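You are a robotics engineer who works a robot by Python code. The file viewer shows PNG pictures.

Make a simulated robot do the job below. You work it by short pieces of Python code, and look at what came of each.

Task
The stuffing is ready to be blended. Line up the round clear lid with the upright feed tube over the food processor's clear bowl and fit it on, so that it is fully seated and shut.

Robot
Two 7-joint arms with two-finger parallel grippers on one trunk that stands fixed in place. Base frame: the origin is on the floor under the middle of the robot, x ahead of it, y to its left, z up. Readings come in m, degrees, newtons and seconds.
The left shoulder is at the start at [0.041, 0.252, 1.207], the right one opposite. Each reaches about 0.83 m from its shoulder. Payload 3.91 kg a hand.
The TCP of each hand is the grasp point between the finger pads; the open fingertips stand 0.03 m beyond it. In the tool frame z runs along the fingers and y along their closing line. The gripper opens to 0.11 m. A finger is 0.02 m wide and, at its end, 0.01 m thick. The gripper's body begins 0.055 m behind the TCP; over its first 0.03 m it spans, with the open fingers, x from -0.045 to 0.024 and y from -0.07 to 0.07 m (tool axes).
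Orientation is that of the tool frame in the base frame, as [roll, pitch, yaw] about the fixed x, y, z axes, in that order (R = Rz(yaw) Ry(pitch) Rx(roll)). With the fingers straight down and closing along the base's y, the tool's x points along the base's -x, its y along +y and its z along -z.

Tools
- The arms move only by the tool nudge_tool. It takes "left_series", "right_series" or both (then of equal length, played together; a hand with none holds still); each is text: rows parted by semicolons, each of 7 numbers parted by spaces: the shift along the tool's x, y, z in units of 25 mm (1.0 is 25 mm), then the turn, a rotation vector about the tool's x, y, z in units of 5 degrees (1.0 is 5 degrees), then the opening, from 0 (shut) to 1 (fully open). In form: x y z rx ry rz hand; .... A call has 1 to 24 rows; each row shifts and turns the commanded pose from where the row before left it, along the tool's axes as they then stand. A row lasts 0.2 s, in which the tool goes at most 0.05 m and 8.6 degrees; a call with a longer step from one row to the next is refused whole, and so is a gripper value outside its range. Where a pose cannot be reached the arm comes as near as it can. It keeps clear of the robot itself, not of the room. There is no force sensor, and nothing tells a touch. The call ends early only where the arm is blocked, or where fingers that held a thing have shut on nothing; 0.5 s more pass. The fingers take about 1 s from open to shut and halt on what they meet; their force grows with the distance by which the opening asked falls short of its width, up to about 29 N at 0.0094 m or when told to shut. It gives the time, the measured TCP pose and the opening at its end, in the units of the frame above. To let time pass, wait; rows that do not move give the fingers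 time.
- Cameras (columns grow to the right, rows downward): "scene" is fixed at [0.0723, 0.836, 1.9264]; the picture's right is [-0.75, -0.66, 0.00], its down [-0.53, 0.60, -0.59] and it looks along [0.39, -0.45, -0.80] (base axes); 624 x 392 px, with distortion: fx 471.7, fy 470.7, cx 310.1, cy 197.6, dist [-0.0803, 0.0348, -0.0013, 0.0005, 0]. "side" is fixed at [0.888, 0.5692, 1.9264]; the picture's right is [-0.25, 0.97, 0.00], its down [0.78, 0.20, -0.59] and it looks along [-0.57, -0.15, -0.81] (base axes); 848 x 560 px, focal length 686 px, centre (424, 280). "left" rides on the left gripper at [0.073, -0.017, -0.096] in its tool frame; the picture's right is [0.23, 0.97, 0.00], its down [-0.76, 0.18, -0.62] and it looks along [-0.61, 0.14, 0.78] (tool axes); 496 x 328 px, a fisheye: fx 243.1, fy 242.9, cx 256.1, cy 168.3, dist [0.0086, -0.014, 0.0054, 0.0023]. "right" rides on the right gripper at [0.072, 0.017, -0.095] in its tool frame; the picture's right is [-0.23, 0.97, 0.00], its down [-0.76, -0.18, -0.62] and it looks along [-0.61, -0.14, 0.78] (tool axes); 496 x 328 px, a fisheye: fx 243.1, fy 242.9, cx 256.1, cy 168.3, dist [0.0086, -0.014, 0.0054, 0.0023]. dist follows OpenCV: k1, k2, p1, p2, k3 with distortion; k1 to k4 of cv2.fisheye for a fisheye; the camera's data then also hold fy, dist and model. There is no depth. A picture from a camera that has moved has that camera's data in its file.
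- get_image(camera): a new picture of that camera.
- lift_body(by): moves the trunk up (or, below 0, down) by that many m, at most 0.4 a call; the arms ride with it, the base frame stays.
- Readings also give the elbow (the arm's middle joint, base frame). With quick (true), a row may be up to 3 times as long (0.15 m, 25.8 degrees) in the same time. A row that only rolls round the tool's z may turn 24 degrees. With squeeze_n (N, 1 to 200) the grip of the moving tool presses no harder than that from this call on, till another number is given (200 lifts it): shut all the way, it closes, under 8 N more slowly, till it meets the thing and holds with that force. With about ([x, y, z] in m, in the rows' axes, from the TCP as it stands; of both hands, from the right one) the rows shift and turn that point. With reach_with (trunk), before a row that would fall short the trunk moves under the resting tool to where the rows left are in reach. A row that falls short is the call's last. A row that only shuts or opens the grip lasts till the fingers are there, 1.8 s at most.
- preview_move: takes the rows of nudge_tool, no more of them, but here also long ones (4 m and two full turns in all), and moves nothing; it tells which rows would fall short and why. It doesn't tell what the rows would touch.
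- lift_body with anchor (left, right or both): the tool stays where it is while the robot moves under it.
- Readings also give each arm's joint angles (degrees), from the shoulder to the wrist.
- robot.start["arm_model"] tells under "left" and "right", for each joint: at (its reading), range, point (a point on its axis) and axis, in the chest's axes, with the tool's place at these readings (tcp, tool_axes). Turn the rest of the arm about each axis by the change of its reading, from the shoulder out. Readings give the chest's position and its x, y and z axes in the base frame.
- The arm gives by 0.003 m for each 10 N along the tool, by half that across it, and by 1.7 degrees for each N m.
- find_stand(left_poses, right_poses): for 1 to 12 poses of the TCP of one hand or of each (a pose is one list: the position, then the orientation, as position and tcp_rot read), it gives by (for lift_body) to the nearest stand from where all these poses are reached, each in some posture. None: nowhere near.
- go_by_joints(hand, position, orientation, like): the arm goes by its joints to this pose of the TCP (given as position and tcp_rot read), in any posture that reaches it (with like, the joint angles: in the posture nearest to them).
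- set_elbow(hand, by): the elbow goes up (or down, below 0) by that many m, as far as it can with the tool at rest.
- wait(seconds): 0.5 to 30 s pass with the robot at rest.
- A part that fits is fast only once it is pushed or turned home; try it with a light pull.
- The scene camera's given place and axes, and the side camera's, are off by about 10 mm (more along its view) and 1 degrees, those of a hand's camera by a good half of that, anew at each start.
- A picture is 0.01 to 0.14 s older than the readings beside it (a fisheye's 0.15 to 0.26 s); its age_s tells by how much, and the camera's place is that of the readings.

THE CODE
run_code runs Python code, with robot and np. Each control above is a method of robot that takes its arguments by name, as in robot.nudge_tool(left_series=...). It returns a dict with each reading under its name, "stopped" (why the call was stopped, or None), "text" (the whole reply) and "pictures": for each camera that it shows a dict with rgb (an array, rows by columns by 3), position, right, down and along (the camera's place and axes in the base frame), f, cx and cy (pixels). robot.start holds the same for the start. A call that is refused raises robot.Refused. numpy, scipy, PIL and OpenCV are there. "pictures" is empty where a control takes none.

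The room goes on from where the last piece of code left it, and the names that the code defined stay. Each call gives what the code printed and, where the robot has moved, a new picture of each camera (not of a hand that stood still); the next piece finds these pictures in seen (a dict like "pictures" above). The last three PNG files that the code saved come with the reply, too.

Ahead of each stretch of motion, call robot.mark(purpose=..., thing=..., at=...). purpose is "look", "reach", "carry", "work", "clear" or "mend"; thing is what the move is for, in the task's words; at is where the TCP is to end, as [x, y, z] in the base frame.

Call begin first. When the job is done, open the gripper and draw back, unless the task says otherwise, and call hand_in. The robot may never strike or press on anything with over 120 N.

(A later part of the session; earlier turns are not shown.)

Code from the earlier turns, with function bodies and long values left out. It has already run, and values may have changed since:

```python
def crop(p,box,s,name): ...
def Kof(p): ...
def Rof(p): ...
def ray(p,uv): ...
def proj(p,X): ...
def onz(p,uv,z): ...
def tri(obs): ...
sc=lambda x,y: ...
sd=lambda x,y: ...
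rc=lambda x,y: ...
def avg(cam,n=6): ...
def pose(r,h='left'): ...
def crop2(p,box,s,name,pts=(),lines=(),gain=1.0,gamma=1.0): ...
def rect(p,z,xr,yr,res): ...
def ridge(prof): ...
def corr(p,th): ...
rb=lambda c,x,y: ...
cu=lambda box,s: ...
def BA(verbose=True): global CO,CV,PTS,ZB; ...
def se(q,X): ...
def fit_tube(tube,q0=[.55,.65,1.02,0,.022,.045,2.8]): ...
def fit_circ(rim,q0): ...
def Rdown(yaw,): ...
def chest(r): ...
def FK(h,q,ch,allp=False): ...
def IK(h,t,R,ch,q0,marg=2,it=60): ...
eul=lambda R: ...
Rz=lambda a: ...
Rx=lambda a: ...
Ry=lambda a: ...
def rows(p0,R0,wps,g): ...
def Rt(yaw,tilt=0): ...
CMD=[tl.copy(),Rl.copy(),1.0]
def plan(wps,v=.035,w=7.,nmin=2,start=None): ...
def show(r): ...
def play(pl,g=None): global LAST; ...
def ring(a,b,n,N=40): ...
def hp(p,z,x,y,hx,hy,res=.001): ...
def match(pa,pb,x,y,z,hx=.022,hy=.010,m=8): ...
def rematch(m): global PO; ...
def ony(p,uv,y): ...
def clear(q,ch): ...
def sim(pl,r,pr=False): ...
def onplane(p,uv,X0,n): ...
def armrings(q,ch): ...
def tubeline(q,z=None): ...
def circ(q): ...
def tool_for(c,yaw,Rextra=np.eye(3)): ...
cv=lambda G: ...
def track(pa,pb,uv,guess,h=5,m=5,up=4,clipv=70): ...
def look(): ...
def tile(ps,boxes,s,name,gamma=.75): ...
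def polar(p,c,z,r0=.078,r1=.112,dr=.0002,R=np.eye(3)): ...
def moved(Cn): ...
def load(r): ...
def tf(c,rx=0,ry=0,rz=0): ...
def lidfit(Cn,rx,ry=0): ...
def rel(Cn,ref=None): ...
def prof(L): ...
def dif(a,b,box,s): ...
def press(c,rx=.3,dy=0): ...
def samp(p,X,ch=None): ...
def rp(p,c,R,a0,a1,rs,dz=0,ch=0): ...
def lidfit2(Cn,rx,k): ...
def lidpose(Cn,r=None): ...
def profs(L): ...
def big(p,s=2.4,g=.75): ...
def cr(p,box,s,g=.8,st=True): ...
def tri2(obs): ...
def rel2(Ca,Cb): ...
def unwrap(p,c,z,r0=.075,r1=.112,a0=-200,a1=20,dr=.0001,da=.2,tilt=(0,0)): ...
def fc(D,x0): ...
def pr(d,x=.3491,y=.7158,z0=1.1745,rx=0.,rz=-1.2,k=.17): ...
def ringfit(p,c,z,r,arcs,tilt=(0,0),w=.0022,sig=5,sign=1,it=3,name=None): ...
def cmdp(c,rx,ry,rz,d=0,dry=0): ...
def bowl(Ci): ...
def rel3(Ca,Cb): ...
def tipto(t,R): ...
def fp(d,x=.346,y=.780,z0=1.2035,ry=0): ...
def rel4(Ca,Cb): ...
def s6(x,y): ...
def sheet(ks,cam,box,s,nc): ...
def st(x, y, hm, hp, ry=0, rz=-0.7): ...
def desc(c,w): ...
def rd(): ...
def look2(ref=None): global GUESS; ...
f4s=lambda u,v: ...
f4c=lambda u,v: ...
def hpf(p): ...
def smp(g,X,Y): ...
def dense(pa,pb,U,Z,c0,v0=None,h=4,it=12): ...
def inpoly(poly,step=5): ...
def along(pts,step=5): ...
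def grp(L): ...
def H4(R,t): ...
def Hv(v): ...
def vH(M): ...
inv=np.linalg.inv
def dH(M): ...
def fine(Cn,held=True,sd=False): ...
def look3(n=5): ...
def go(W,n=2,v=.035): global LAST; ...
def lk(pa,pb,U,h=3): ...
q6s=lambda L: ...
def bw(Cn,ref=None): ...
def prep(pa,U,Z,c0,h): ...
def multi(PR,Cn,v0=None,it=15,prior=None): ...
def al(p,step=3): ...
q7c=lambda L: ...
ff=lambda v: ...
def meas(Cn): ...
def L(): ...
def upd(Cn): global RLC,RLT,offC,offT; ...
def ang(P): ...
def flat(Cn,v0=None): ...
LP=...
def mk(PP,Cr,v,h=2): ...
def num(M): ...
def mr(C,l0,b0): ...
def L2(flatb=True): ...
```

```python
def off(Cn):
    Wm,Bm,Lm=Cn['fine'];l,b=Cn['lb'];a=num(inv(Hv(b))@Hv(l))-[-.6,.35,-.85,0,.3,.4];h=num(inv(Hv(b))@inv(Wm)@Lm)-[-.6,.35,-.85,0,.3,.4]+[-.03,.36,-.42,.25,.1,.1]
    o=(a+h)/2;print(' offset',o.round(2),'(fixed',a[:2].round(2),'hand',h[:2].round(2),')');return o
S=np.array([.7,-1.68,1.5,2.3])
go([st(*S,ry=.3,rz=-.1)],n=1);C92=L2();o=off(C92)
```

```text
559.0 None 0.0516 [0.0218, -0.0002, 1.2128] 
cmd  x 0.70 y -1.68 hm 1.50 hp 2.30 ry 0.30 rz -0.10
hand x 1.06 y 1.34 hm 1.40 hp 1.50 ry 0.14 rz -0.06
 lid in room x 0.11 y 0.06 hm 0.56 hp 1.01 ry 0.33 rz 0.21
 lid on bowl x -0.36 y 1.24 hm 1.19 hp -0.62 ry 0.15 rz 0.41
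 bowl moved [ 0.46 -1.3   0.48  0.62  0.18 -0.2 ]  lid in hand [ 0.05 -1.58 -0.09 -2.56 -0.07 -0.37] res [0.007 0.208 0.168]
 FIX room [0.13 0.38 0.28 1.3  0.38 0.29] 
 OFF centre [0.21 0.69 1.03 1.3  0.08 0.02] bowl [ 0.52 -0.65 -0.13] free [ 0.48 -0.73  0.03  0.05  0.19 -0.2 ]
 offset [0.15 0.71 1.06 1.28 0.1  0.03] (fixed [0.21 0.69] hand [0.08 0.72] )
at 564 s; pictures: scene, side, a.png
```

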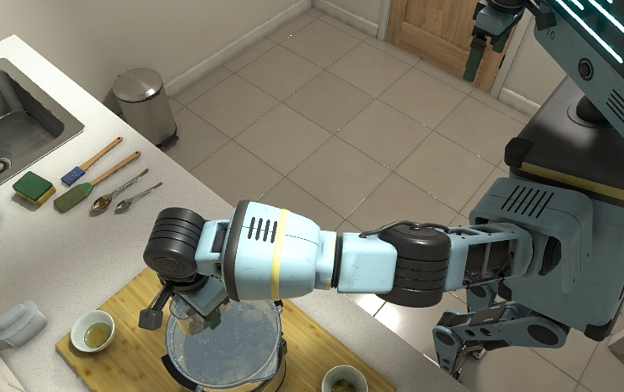

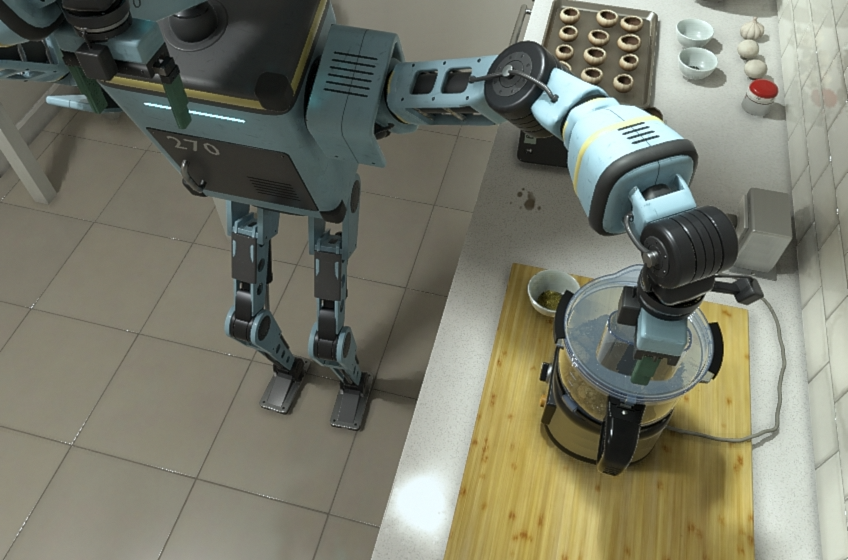

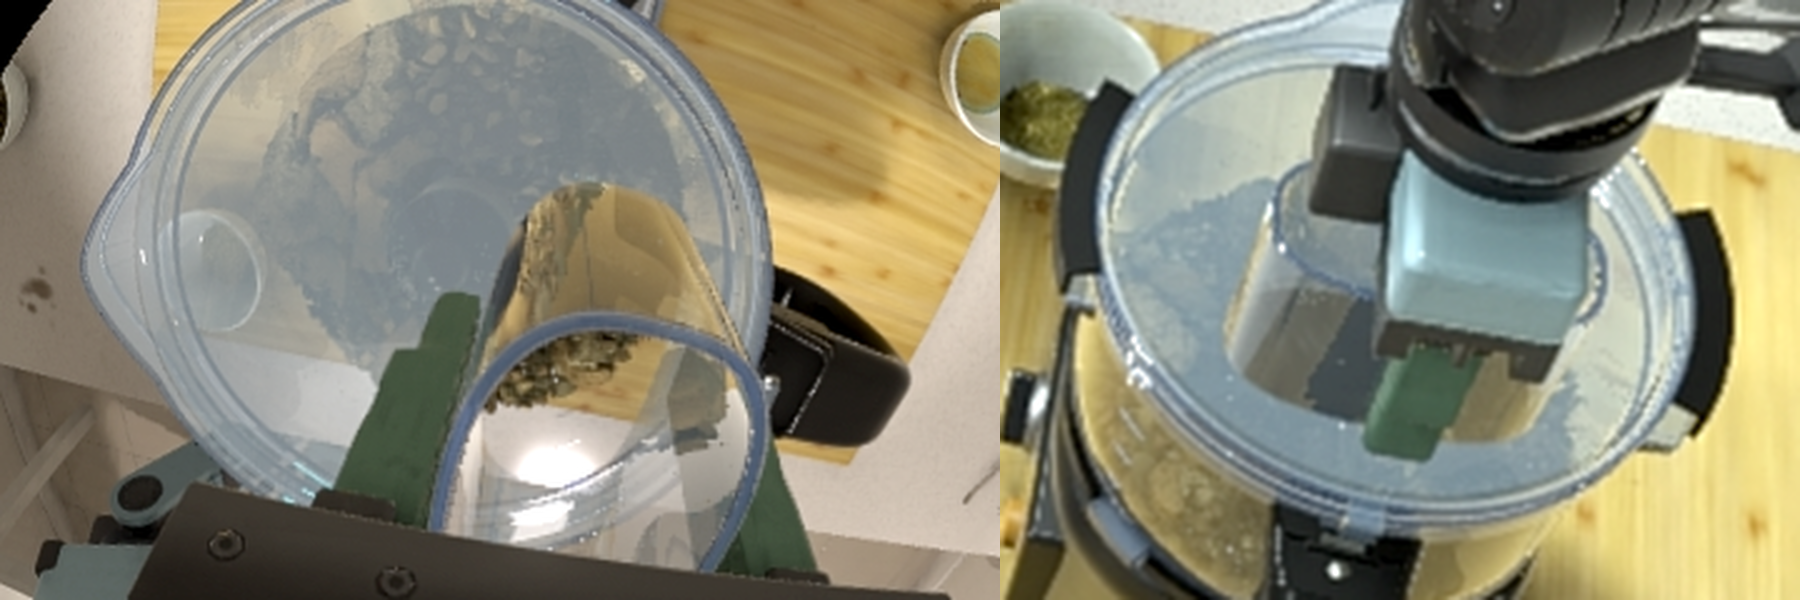

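```python
def rolled(w,a): return (w[0],w[1]@Rz(-a))   # a>0: anticlockwise seen from above
ROLL=.55
go([rolled(st(*S,ry=.3,rz=-.1),ROLL),rolled(st(*(S-[0,0,1.8,1.8]),ry=.3,rz=-.1),ROLL)],n=1);C93=L2();o=off(C93)
```

```text
568.9 None 0.0516 [0.0217, -0.0004, 1.2129] 
cmd  x 0.73 y -2.10 hm -0.32 hp 0.49 ry 0.28 rz 0.45
hand x 0.44 y 1.01 hm 0.54 hp 1.01 ry 0.04 rz 0.33
 lid in room x 0.05 y -0.80 hm -0.44 hp -0.29 ry 0.18 rz 0.67
 lid on bowl x -0.43 y 0.33 hm -0.11 hp -1.97 ry -0.01 rz 0.86
 bowl moved [ 0.47 -1.25  0.66  0.55  0.2  -0.19]  lid in hand [ 0.11 -1.67 -0.07 -2.64 -0.12 -0.38] res [0.007 0.212 0.156]
 FIX room [-0.02 -0.42 -0.91  0.03  0.27  0.74] 
 OFF centre [ 0.13 -0.1  -0.16  0.03 -0.03  0.46] bowl [ 0.45 -0.68 -0.12] free [ 0.37 -0.74 -0.09  0.07  0.14 -0.21]
 offset [ 0.13 -0.1  -0.04 -0.01 -0.03  0.48] (fixed [ 0.13 -0.1 ] hand [ 0.13 -0.11] )
at 574 s; pictures: scene, side, a.png
```

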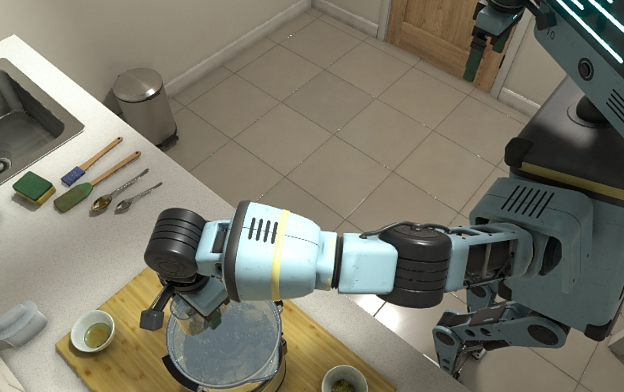

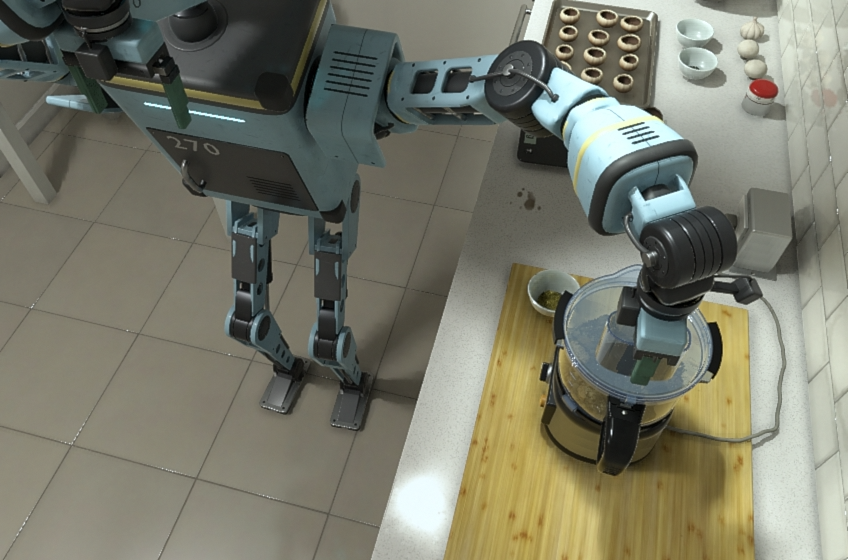

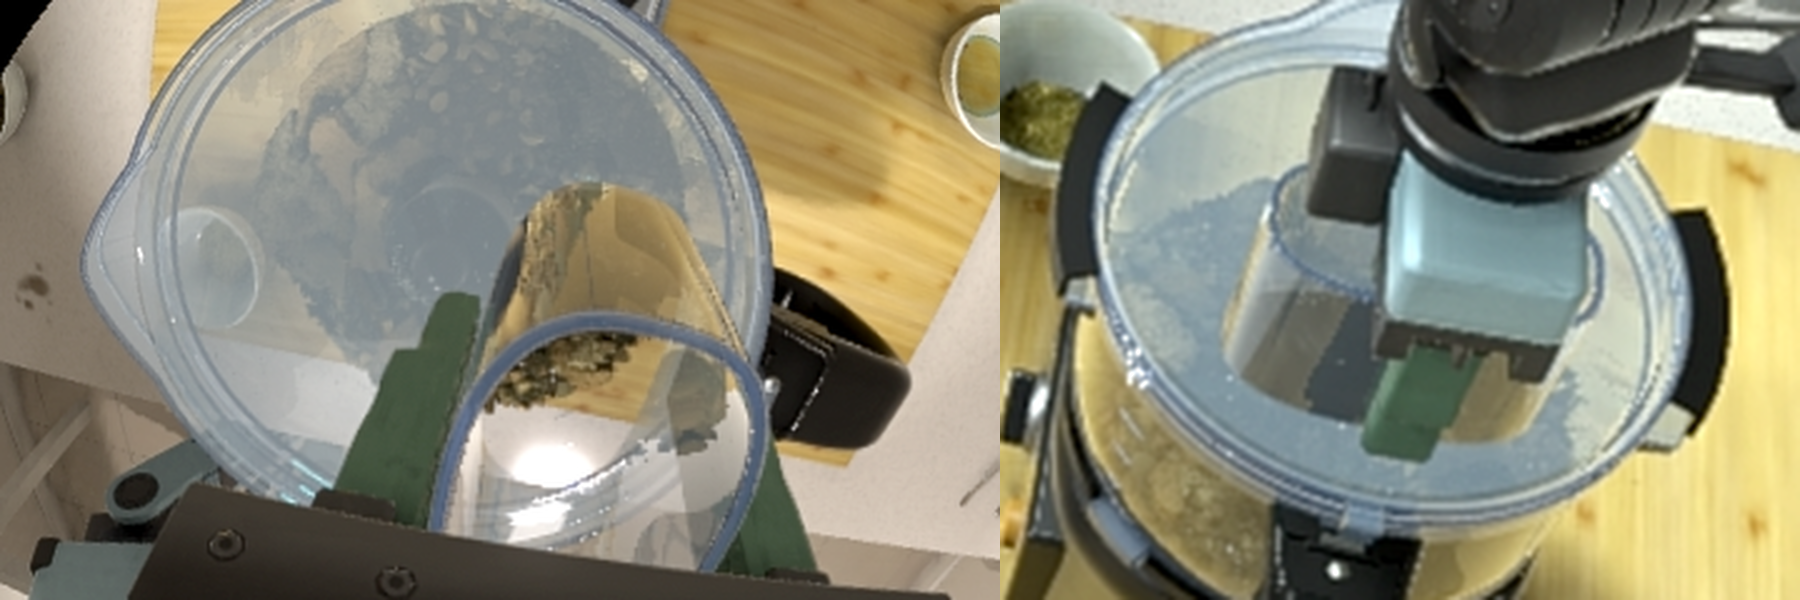

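```python
PB0=(CMD[0].copy(),CMD[1].copy())
def pz(d,k=.17,ex=1.2): return (PB0[0]+np.array([.08*d,.26*d+ex*min(1,d/8),-d])*1e-3,Ry(-k*d)@PB0[1])
robot.mark(purpose='work',thing='round clear lid: press it home on the bowl',at=(PB0[0]-[0,0,.006]).tolist())
go([pz(d) for d in(2,4,6,8,10)],n=1);C94=L2();o=off(C94)
```

```text
576.1 None 0.0516 [0.0212, -0.0024, 1.2138] 
cmd  x 2.53 y 1.70 hm -11.61 hp -10.83 ry -1.42 rz 0.45
hand x 0.19 y 0.82 hm 0.36 hp 0.83 ry -0.06 rz 0.33
 lid in room x 0.10 y -1.09 hm 0.10 hp -1.13 ry -0.06 rz 0.19
 lid on bowl x -0.29 y 0.10 hm 0.58 hp -2.64 ry -0.20 rz 0.36
 bowl moved [ 0.38 -1.31  0.5   0.55  0.14 -0.17]  lid in hand [ 0.2  -1.79 -0.03 -3.03 -0.22 -0.87] res [0.008 0.229 0.124]
 FIX room [-0.15 -0.49 -0.92  0.01  0.22  0.71] 
 OFF centre [ 0.02 -0.17 -0.17  0.01 -0.08  0.48] bowl [ 0.43 -0.67 -0.16] free [ 0.31 -0.75 -0.07  0.07  0.07 -0.25]
 offset [ 0.14 -0.29  0.23 -0.43 -0.17  0.27] (fixed [ 0.02 -0.17] hand [ 0.25 -0.41] )
at 581 s; pictures: scene, side, a.png
```

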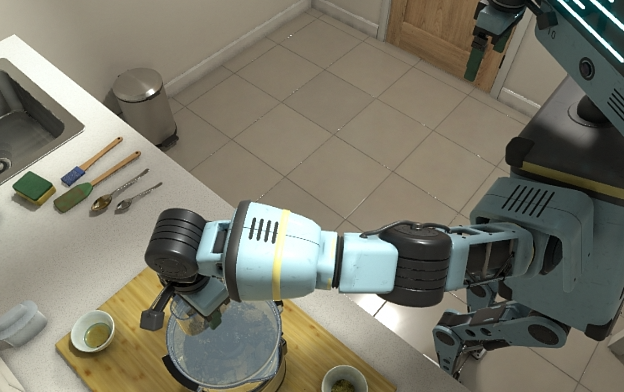

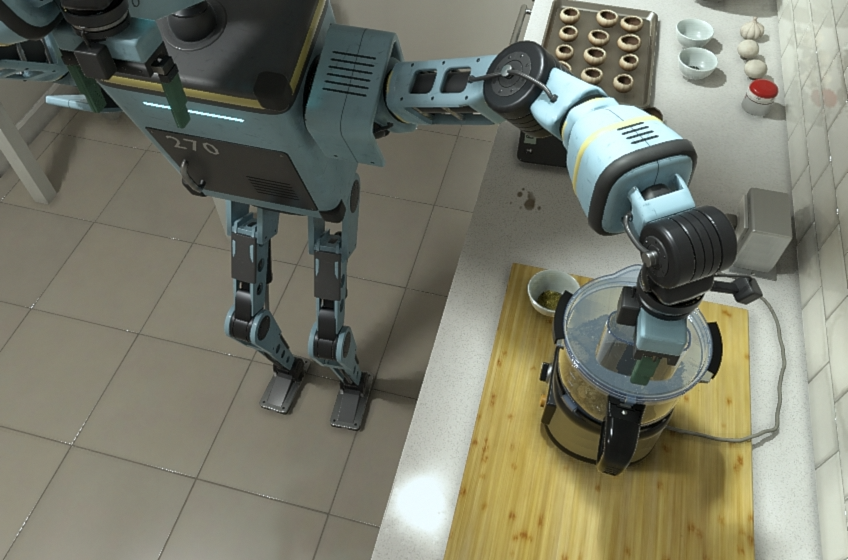

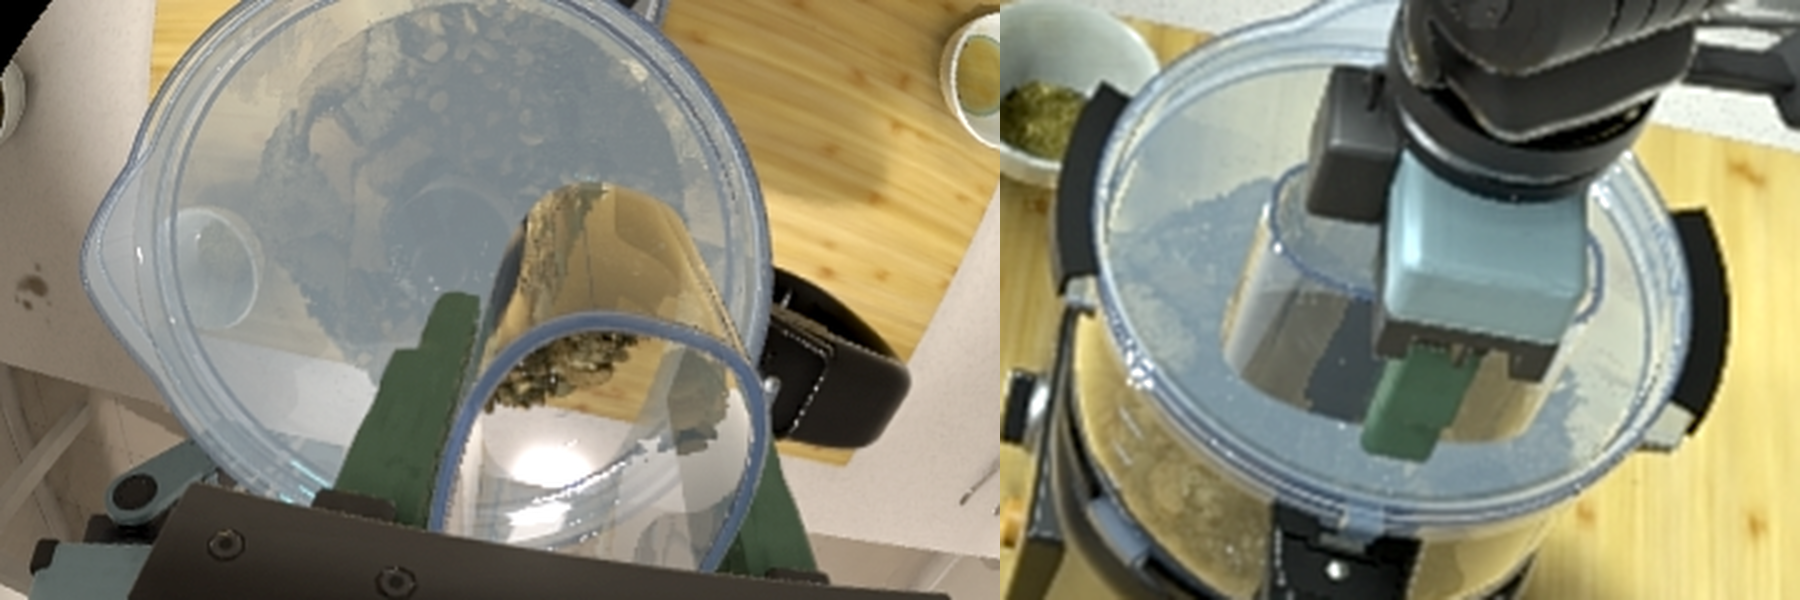

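```python
go([pz(d) for d in(12,14,16,17.5)],n=1);C95=L2();o=off(C95)
def dl(Ca,Cb):
    la,ba=Ca['lb'];l=multi(mk(LP,Ca,la),Cb)[0];print(' lid moved',(num(Hv(l)@Hv(la))-num(Hv(la))).round(2),' hand moved',(num(inv(Cb['fine'][0]))-num(inv(Ca['fine'][0]))).round(2))
dl(C93,C94);dl(C93,C95)
```

```text
586.6 None 0.0523 [0.021, -0.003, 1.2131] 
cmd  x 3.90 y 3.64 hm -20.05 hp -19.29 ry -2.70 rz 0.46
hand x 0.40 y -1.10 hm -1.12 hp 0.13 ry -0.55 rz 0.71
 lid in room x -0.02 y -1.09 hm -5.80 hp -0.00 ry 0.10 rz 0.96
 lid on bowl x -0.14 y 0.02 hm -5.73 hp -0.74 ry 0.12 rz 1.13
 bowl moved [ 0.11 -1.17  0.33  0.22 -0.02 -0.17]  lid in hand [-0.18 -1.55  2.21 -1.45  0.17 -0.2 ] res [0.007 0.167 0.068]
 FIX room [-0.05 -0.7  -6.8  -0.04  0.27  1.05] 
 OFF centre [ 0.21 -0.46 -6.05 -0.04 -0.03  0.84] bowl [ 0.34 -0.58 -0.19] free [ 0.13 -0.7  -0.26  0.02  0.16 -0.22]
 offset [ 0.2  -0.48 -5.66  0.11 -0.07  0.84] (fixed [ 0.21 -0.46] hand [ 0.19 -0.5 ] )
 lid moved [-0.13 -0.06 -0.06 -0.   -0.05 -0.03]  hand moved [-0.02 -0.08 -0.21 -0.18 -0.13  0.01]
 lid moved [-0.06 -0.25 -6.1  -0.09 -0.04  0.26]  hand moved [ 0.32 -0.61 -5.48 -4.12 -0.39  0.1 ]
at 592 s; pictures: scene, left, side, a.png
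```

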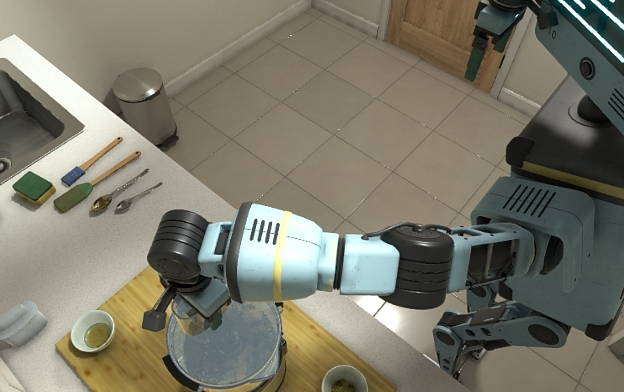

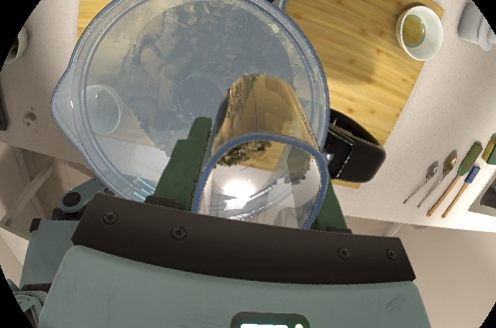

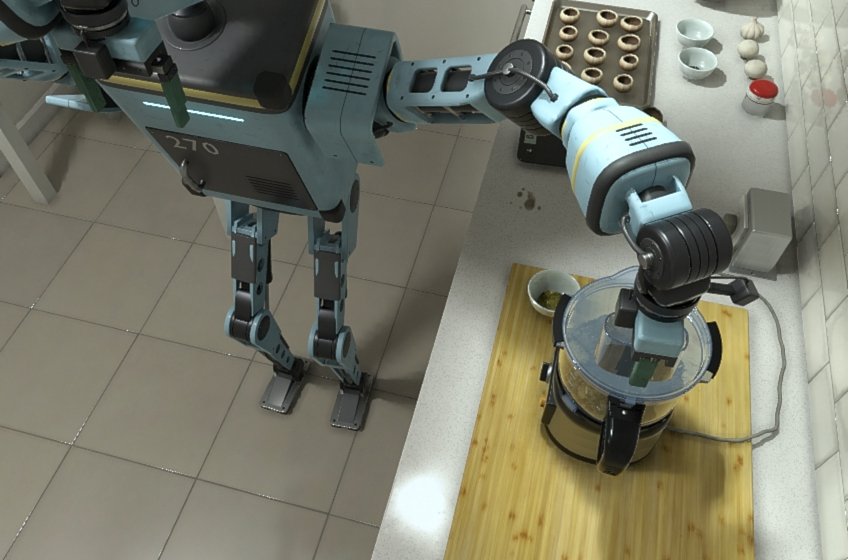

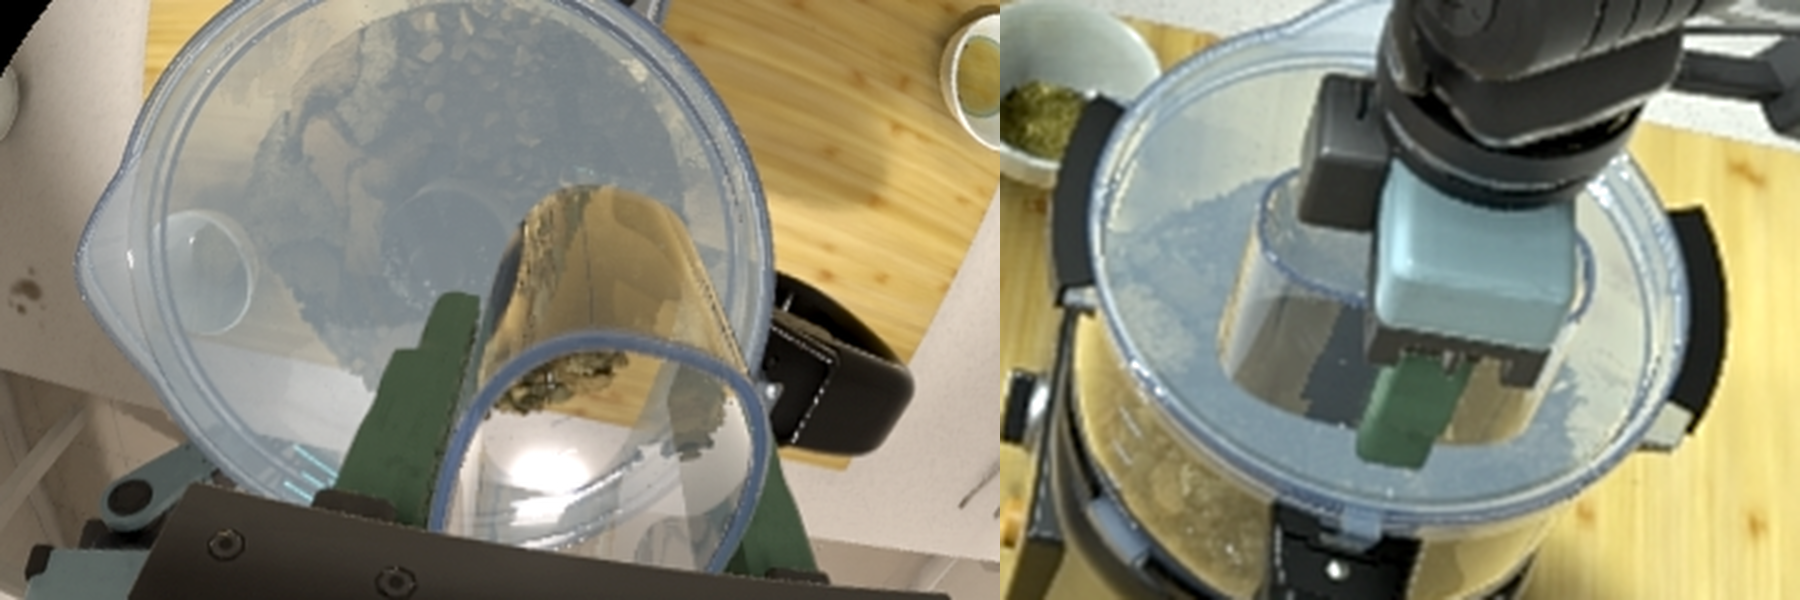

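```python
upd(C95);BL=C95['lb'][1]
W=[pz(12),st(1.2,-1.0,-5.,0.,ry=.1,rz=.6),st(.9,-1.6,-1.5,1.2,ry=.3,rz=.6)]
robot.mark(purpose='mend',thing='round clear lid: free it to set it on again',at=W[-1][0].tolist())
go(W,n=2);C96=L2();o=off(C96)
```

```text
594.5 None 0.0516 [0.0235, -0.0006, 1.2133] 
cmd  x 0.90 y -1.60 hm -1.50 hp 1.20 ry 0.30 rz 0.60
hand x 0.95 y 0.24 hm -2.85 hp 1.11 ry 0.16 rz 0.79
 lid in room x 0.28 y 0.12 hm -4.69 hp 0.18 ry 0.00 rz 0.97
 lid on bowl x -0.08 y 0.06 hm -6.16 hp -0.63 ry -0.13 rz 1.16
 bowl moved [ 0.36  0.11  1.14 -0.18  0.14 -0.19]  lid in hand [-0.04 -1.48  2.12 -1.15 -0.01 -0.07] res [0.006 0.166 0.062]
 FIX room [ 0.52  0.19 -4.91  0.46  0.04  0.94] 
 OFF centre [ 0.42 -0.42 -4.16  0.46 -0.26  0.82] bowl [ 0.71  0.26 -0.28] free [ 0.71  0.19  0.35 -0.27  0.34 -0.26]
 offset [ 0.28 -0.27 -4.16  0.44 -0.23  0.89] (fixed [ 0.42 -0.42] hand [ 0.14 -0.13] )
at 600 s; pictures: scene, right, side, a.png
```

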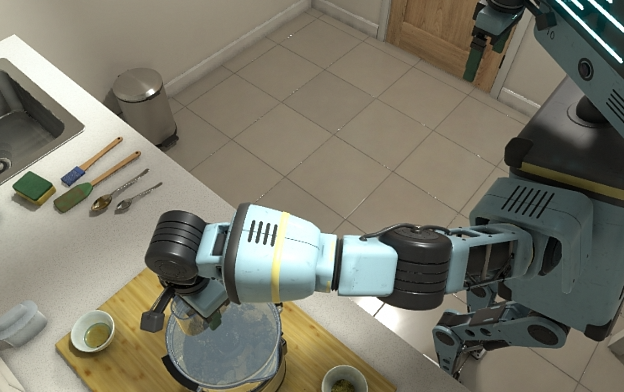

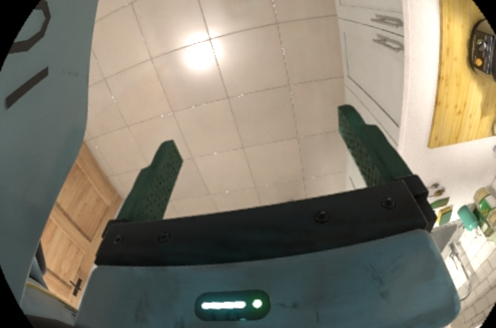

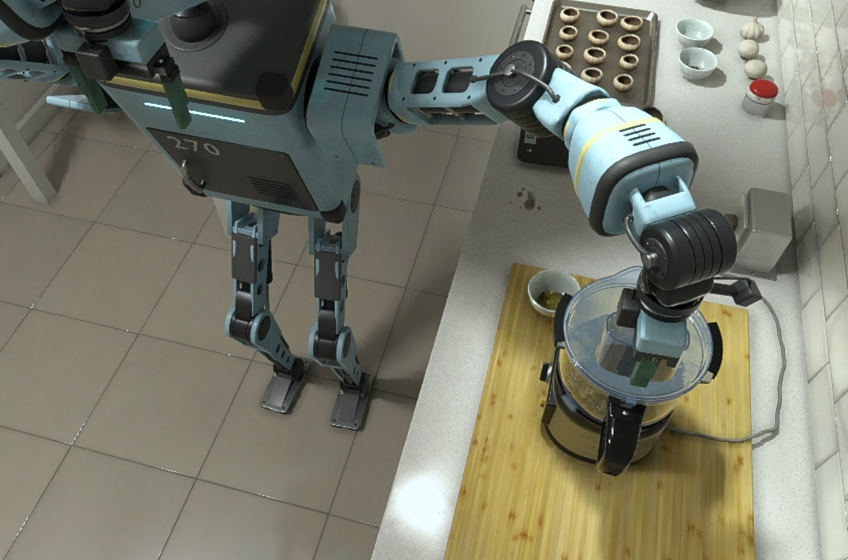

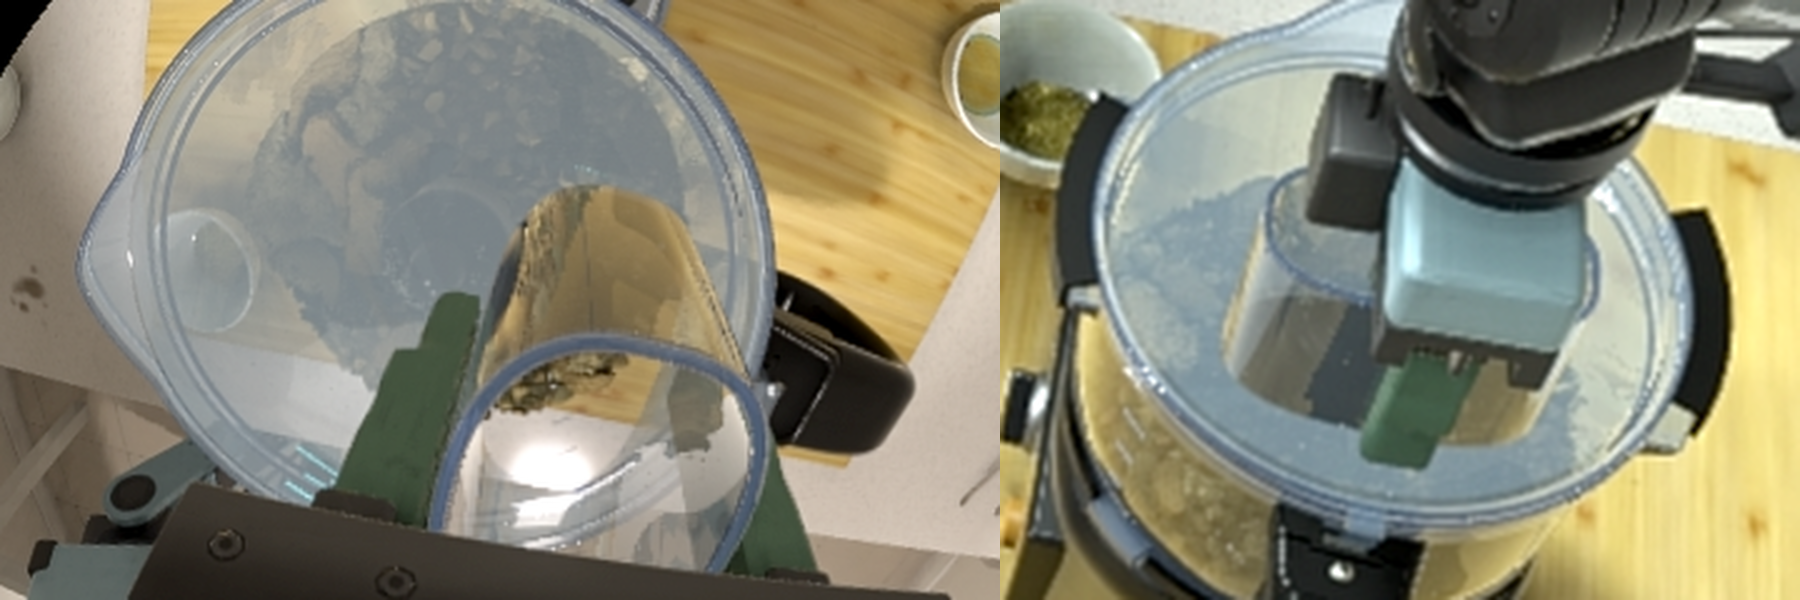

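```python
go([st(.6,-3.0,-1.,2.,ry=.5,rz=.6),st(.6,-3.0,1.5,3.2,ry=.5,rz=.6)],n=2);C97=L2();o=off(C97)
```

```text
604.9 None 0.0516 [0.0237, -0.0001, 1.2133] 
cmd  x 0.60 y -3.00 hm 1.50 hp 3.20 ry 0.50 rz 0.60
hand x 2.65 y 1.06 hm -1.86 hp 1.74 ry 0.16 rz 0.79
 lid in room x 1.41 y 0.15 hm -2.49 hp 1.84 ry -0.00 rz 0.80
 lid on bowl x -0.05 y -0.07 hm -4.60 hp 0.79 ry -0.59 rz 0.85
 bowl moved [ 1.45  0.29  1.58 -0.3   0.58 -0.05]  lid in hand [ 0.   -1.53  2.11 -1.29 -0.1  -0.23] res [0.007 0.185 0.065]
 FIX room [ 1.38  0.4  -3.15  2.35  0.07  0.9 ] 
 OFF centre [ 0.73 -0.48 -2.4   2.34 -0.23  0.74] bowl [ 1.24  0.53 -0.24] free [ 1.69  0.31  0.94 -0.31  0.57 -0.2 ]
 offset [ 0.74 -0.43 -2.18  2.22 -0.21  0.74] (fixed [ 0.73 -0.48] hand [ 0.74 -0.37] )
at 610 s; pictures: scene, side, a.png
```

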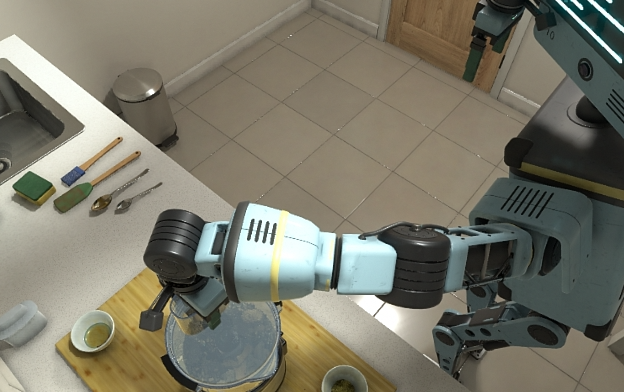

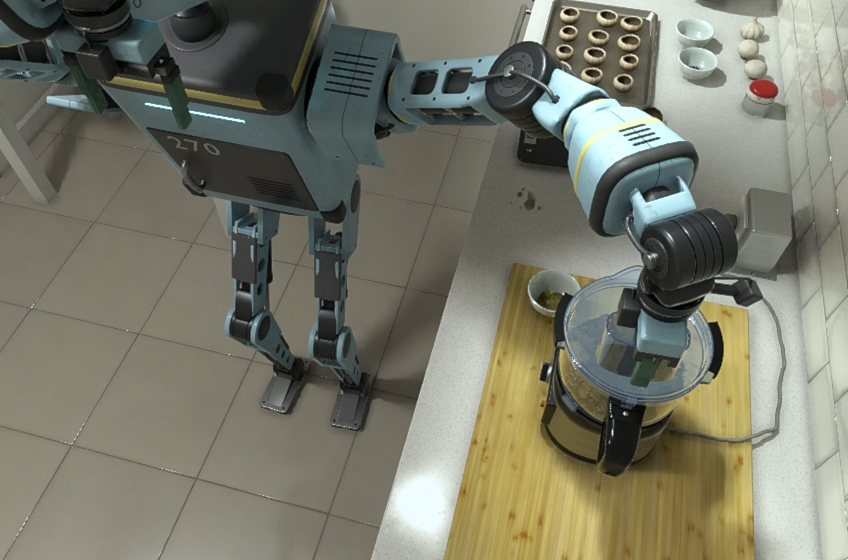

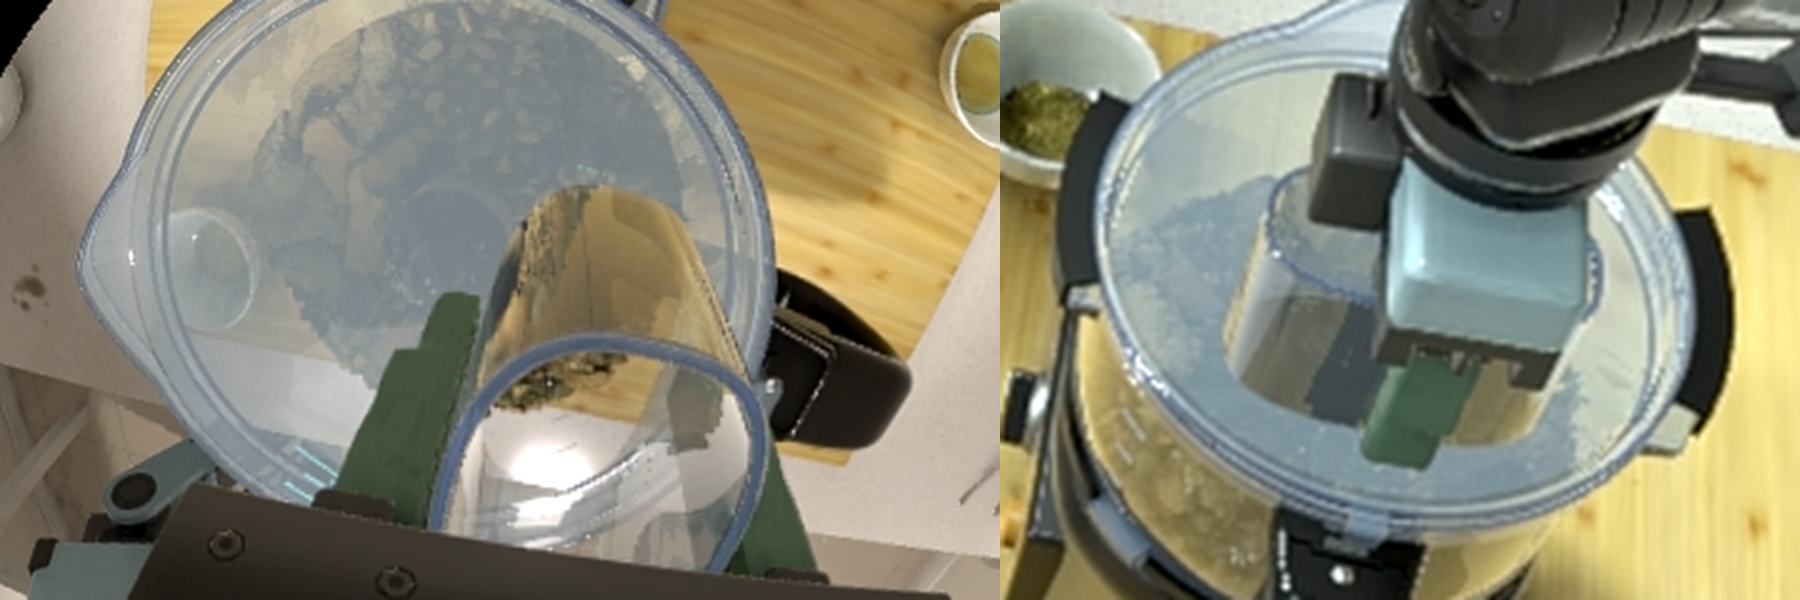

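```python
go([st(2.4,-.6,1.5,3.2,ry=.3,rz=.6)]+[st(2.4-1.4*a,-.6-1.3*a,1.5+.5*a,3.2,ry=.3,rz=.6) for a in(.33,.66,1)],n=2);C98=L2();o=off(C98)
```

```text
616.2 None 0.0516 [0.0233, -0.0007, 1.2134] 
cmd  x 1.00 y -1.90 hm 2.00 hp 3.20 ry 0.30 rz 0.60
hand x 1.40 y 0.99 hm -0.77 hp 2.10 ry 0.05 rz 0.69
 lid in room x 1.03 y 0.50 hm -1.50 hp 1.41 ry -0.21 rz 0.85
 lid on bowl x 0.09 y 0.22 hm -3.54 hp 0.20 ry -0.47 rz 0.95
 bowl moved [ 0.94  0.33  1.62 -0.23  0.26 -0.11]  lid in hand [ 0.03 -1.5   1.91 -1.2  -0.11 -0.21] res [0.006 0.199 0.058]
 FIX room [ 1.1   0.78 -2.    1.95 -0.09  0.91] 
 OFF centre [ 0.65 -0.14 -1.25  1.95 -0.39  0.46] bowl [1.05 0.57 0.04] free [ 1.36  0.75  0.91 -0.65  0.34 -0.02]
 offset [ 0.62 -0.1  -1.11  1.8  -0.4   0.48] (fixed [ 0.65 -0.14] hand [ 0.6  -0.06] )
at 621 s; pictures: scene, side, a.png
```

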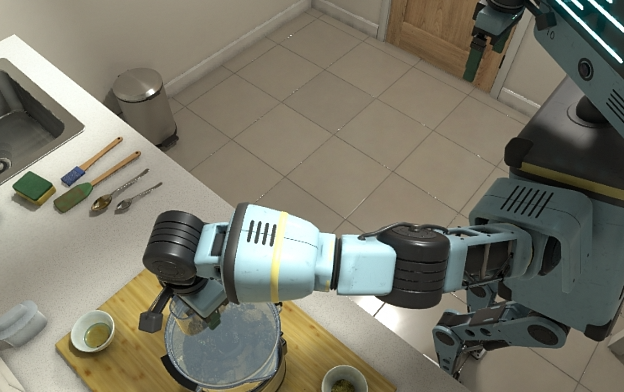

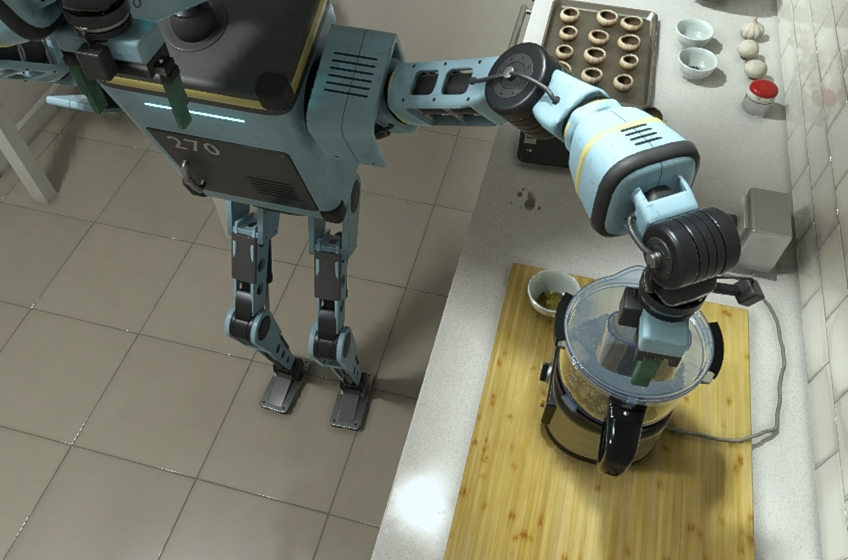

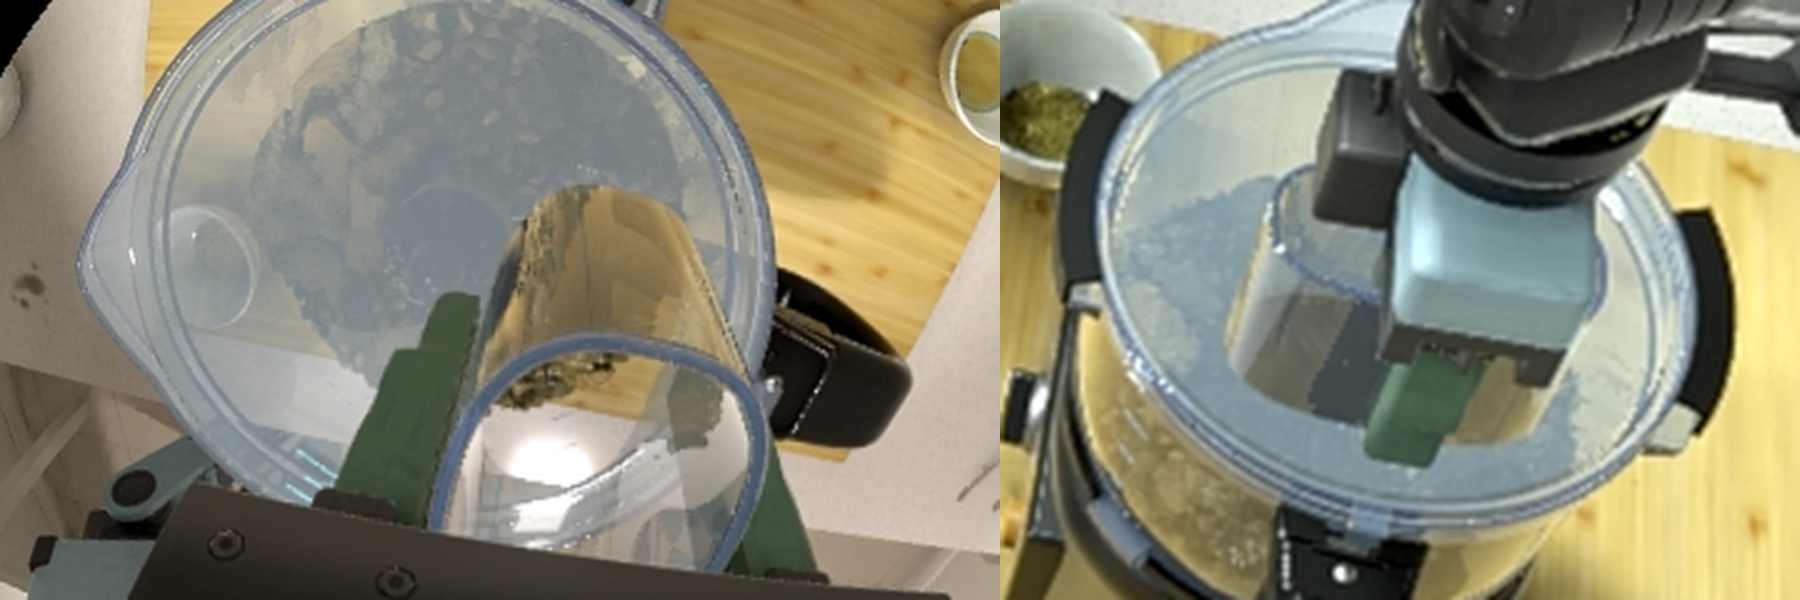

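```python
go([st(1.6,-1.0,3,3.4,ry=.4,rz=2.2),st(1.4,-1.2,3.5,3.6,ry=.4,rz=3.8),st(.9,-2.0,3.5,3.8,ry=.4,rz=3.8)],n=3);C99=L2();o=off(C99)
```

```text
627.3 None 0.0516 [0.0233, -0.0009, 1.2134] 
cmd  x 0.90 y -2.00 hm 3.50 hp 3.80 ry 0.40 rz 3.80
hand x 1.35 y 0.13 hm 2.51 hp 2.48 ry 0.04 rz 2.69
 lid in room x 1.51 y -0.16 hm 0.94 hp 1.59 ry -0.08 rz 2.93
 lid on bowl x 0.08 y 0.15 hm -2.98 hp 0.92 ry -0.40 rz 1.34
 bowl moved [ 1.43 -0.12  2.3  -0.9   0.29  1.6 ]  lid in hand [ 0.04 -1.44  1.87 -1.11 -0.08 -0.15] res [0.007 0.234 0.091]
 FIX room [1.72 0.12 0.96 2.29 0.   3.24] 
 OFF centre [ 0.8   0.11  1.71  2.29 -0.31  0.44] bowl [ 1.54 -0.35  2.41] free [ 1.88  0.47  1.7  -1.4   0.27  1.81]
 offset [ 0.69  0.16  1.59  2.06 -0.3   0.33] (fixed [0.8  0.11] hand [0.57 0.2 ] )
at 633 s; pictures: scene, side, a.png
```

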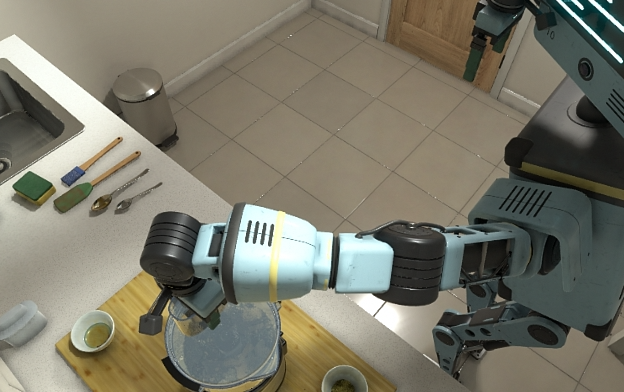

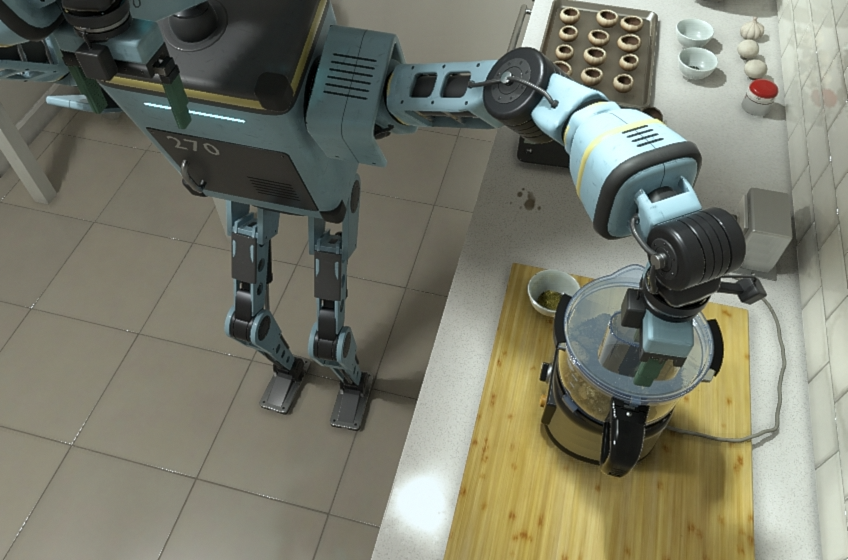

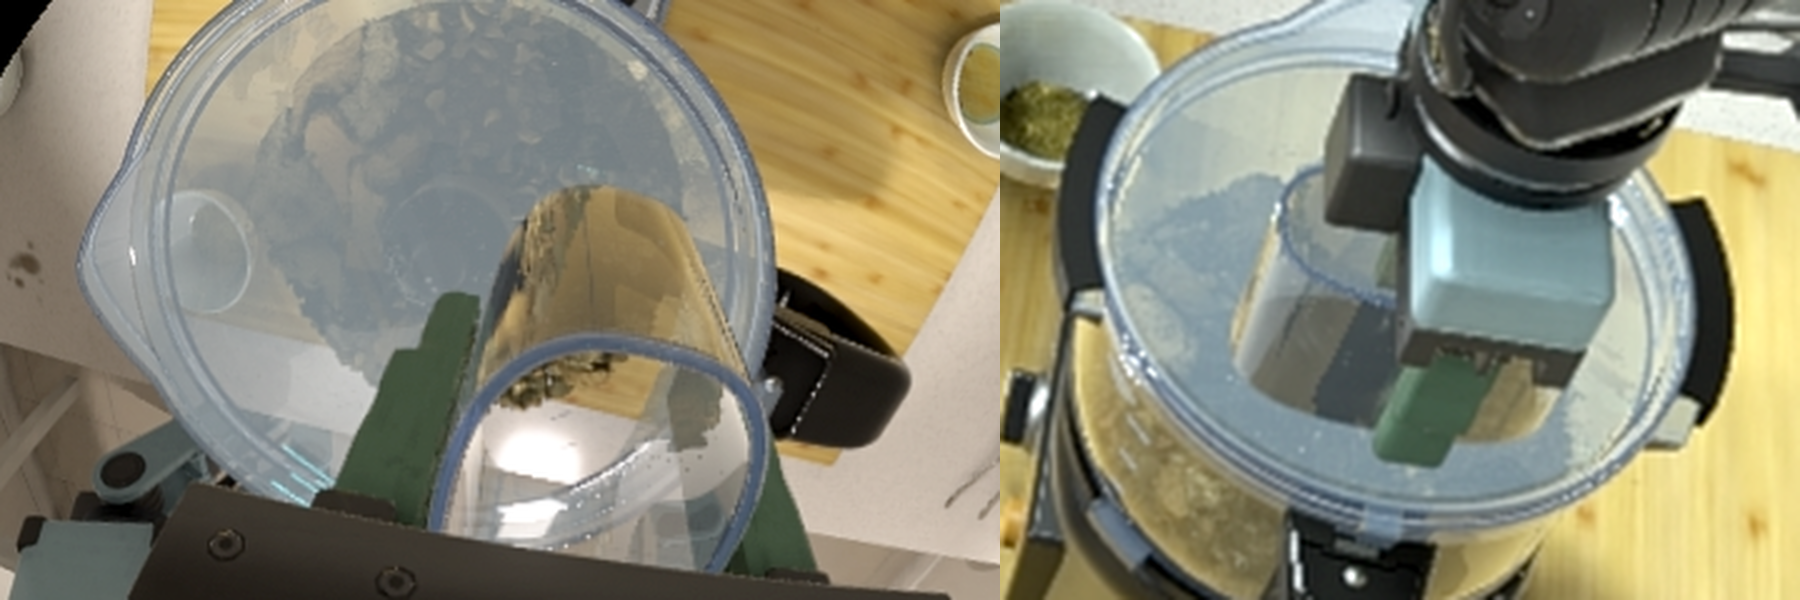

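```python
BL=np.array([1e-3,.3e-3,1e-3,-.01,.004,0])
go([st(.9,-1.8,3.5,5,ry=.4,rz=.2)],n=5);C100=L2()
```

```text
636.0 None 0.0516 [0.0231, -0.0006, 1.2134] 
cmd  x 0.90 y -1.80 hm 3.50 hp 5.00 ry 0.40 rz 0.20
hand x -0.72 y 0.33 hm 0.16 hp 3.38 ry 0.45 rz 0.60
 lid in room x 0.03 y 0.66 hm 0.03 hp 2.69 ry 0.11 rz -0.04
 lid on bowl x 0.08 y -0.45 hm -3.73 hp 2.13 ry -0.88 rz 0.78
 bowl moved [-0.07  1.3   2.16 -0.88  1.   -0.81]  lid in hand [ 0.18 -1.42  1.5  -1.44 -0.35 -0.89] res [0.006 0.19  0.081]
 FIX room [0.42 0.85 0.05 4.29 0.37 0.61] 
 OFF centre [ 0.9  -0.41  0.81  4.28  0.08  1.15] bowl [ 0.12  0.91 -0.94] free [ 0.12  1.11  0.84 -0.51  0.59 -0.9 ]
at 641 s; pictures: scene, side, a.png
```

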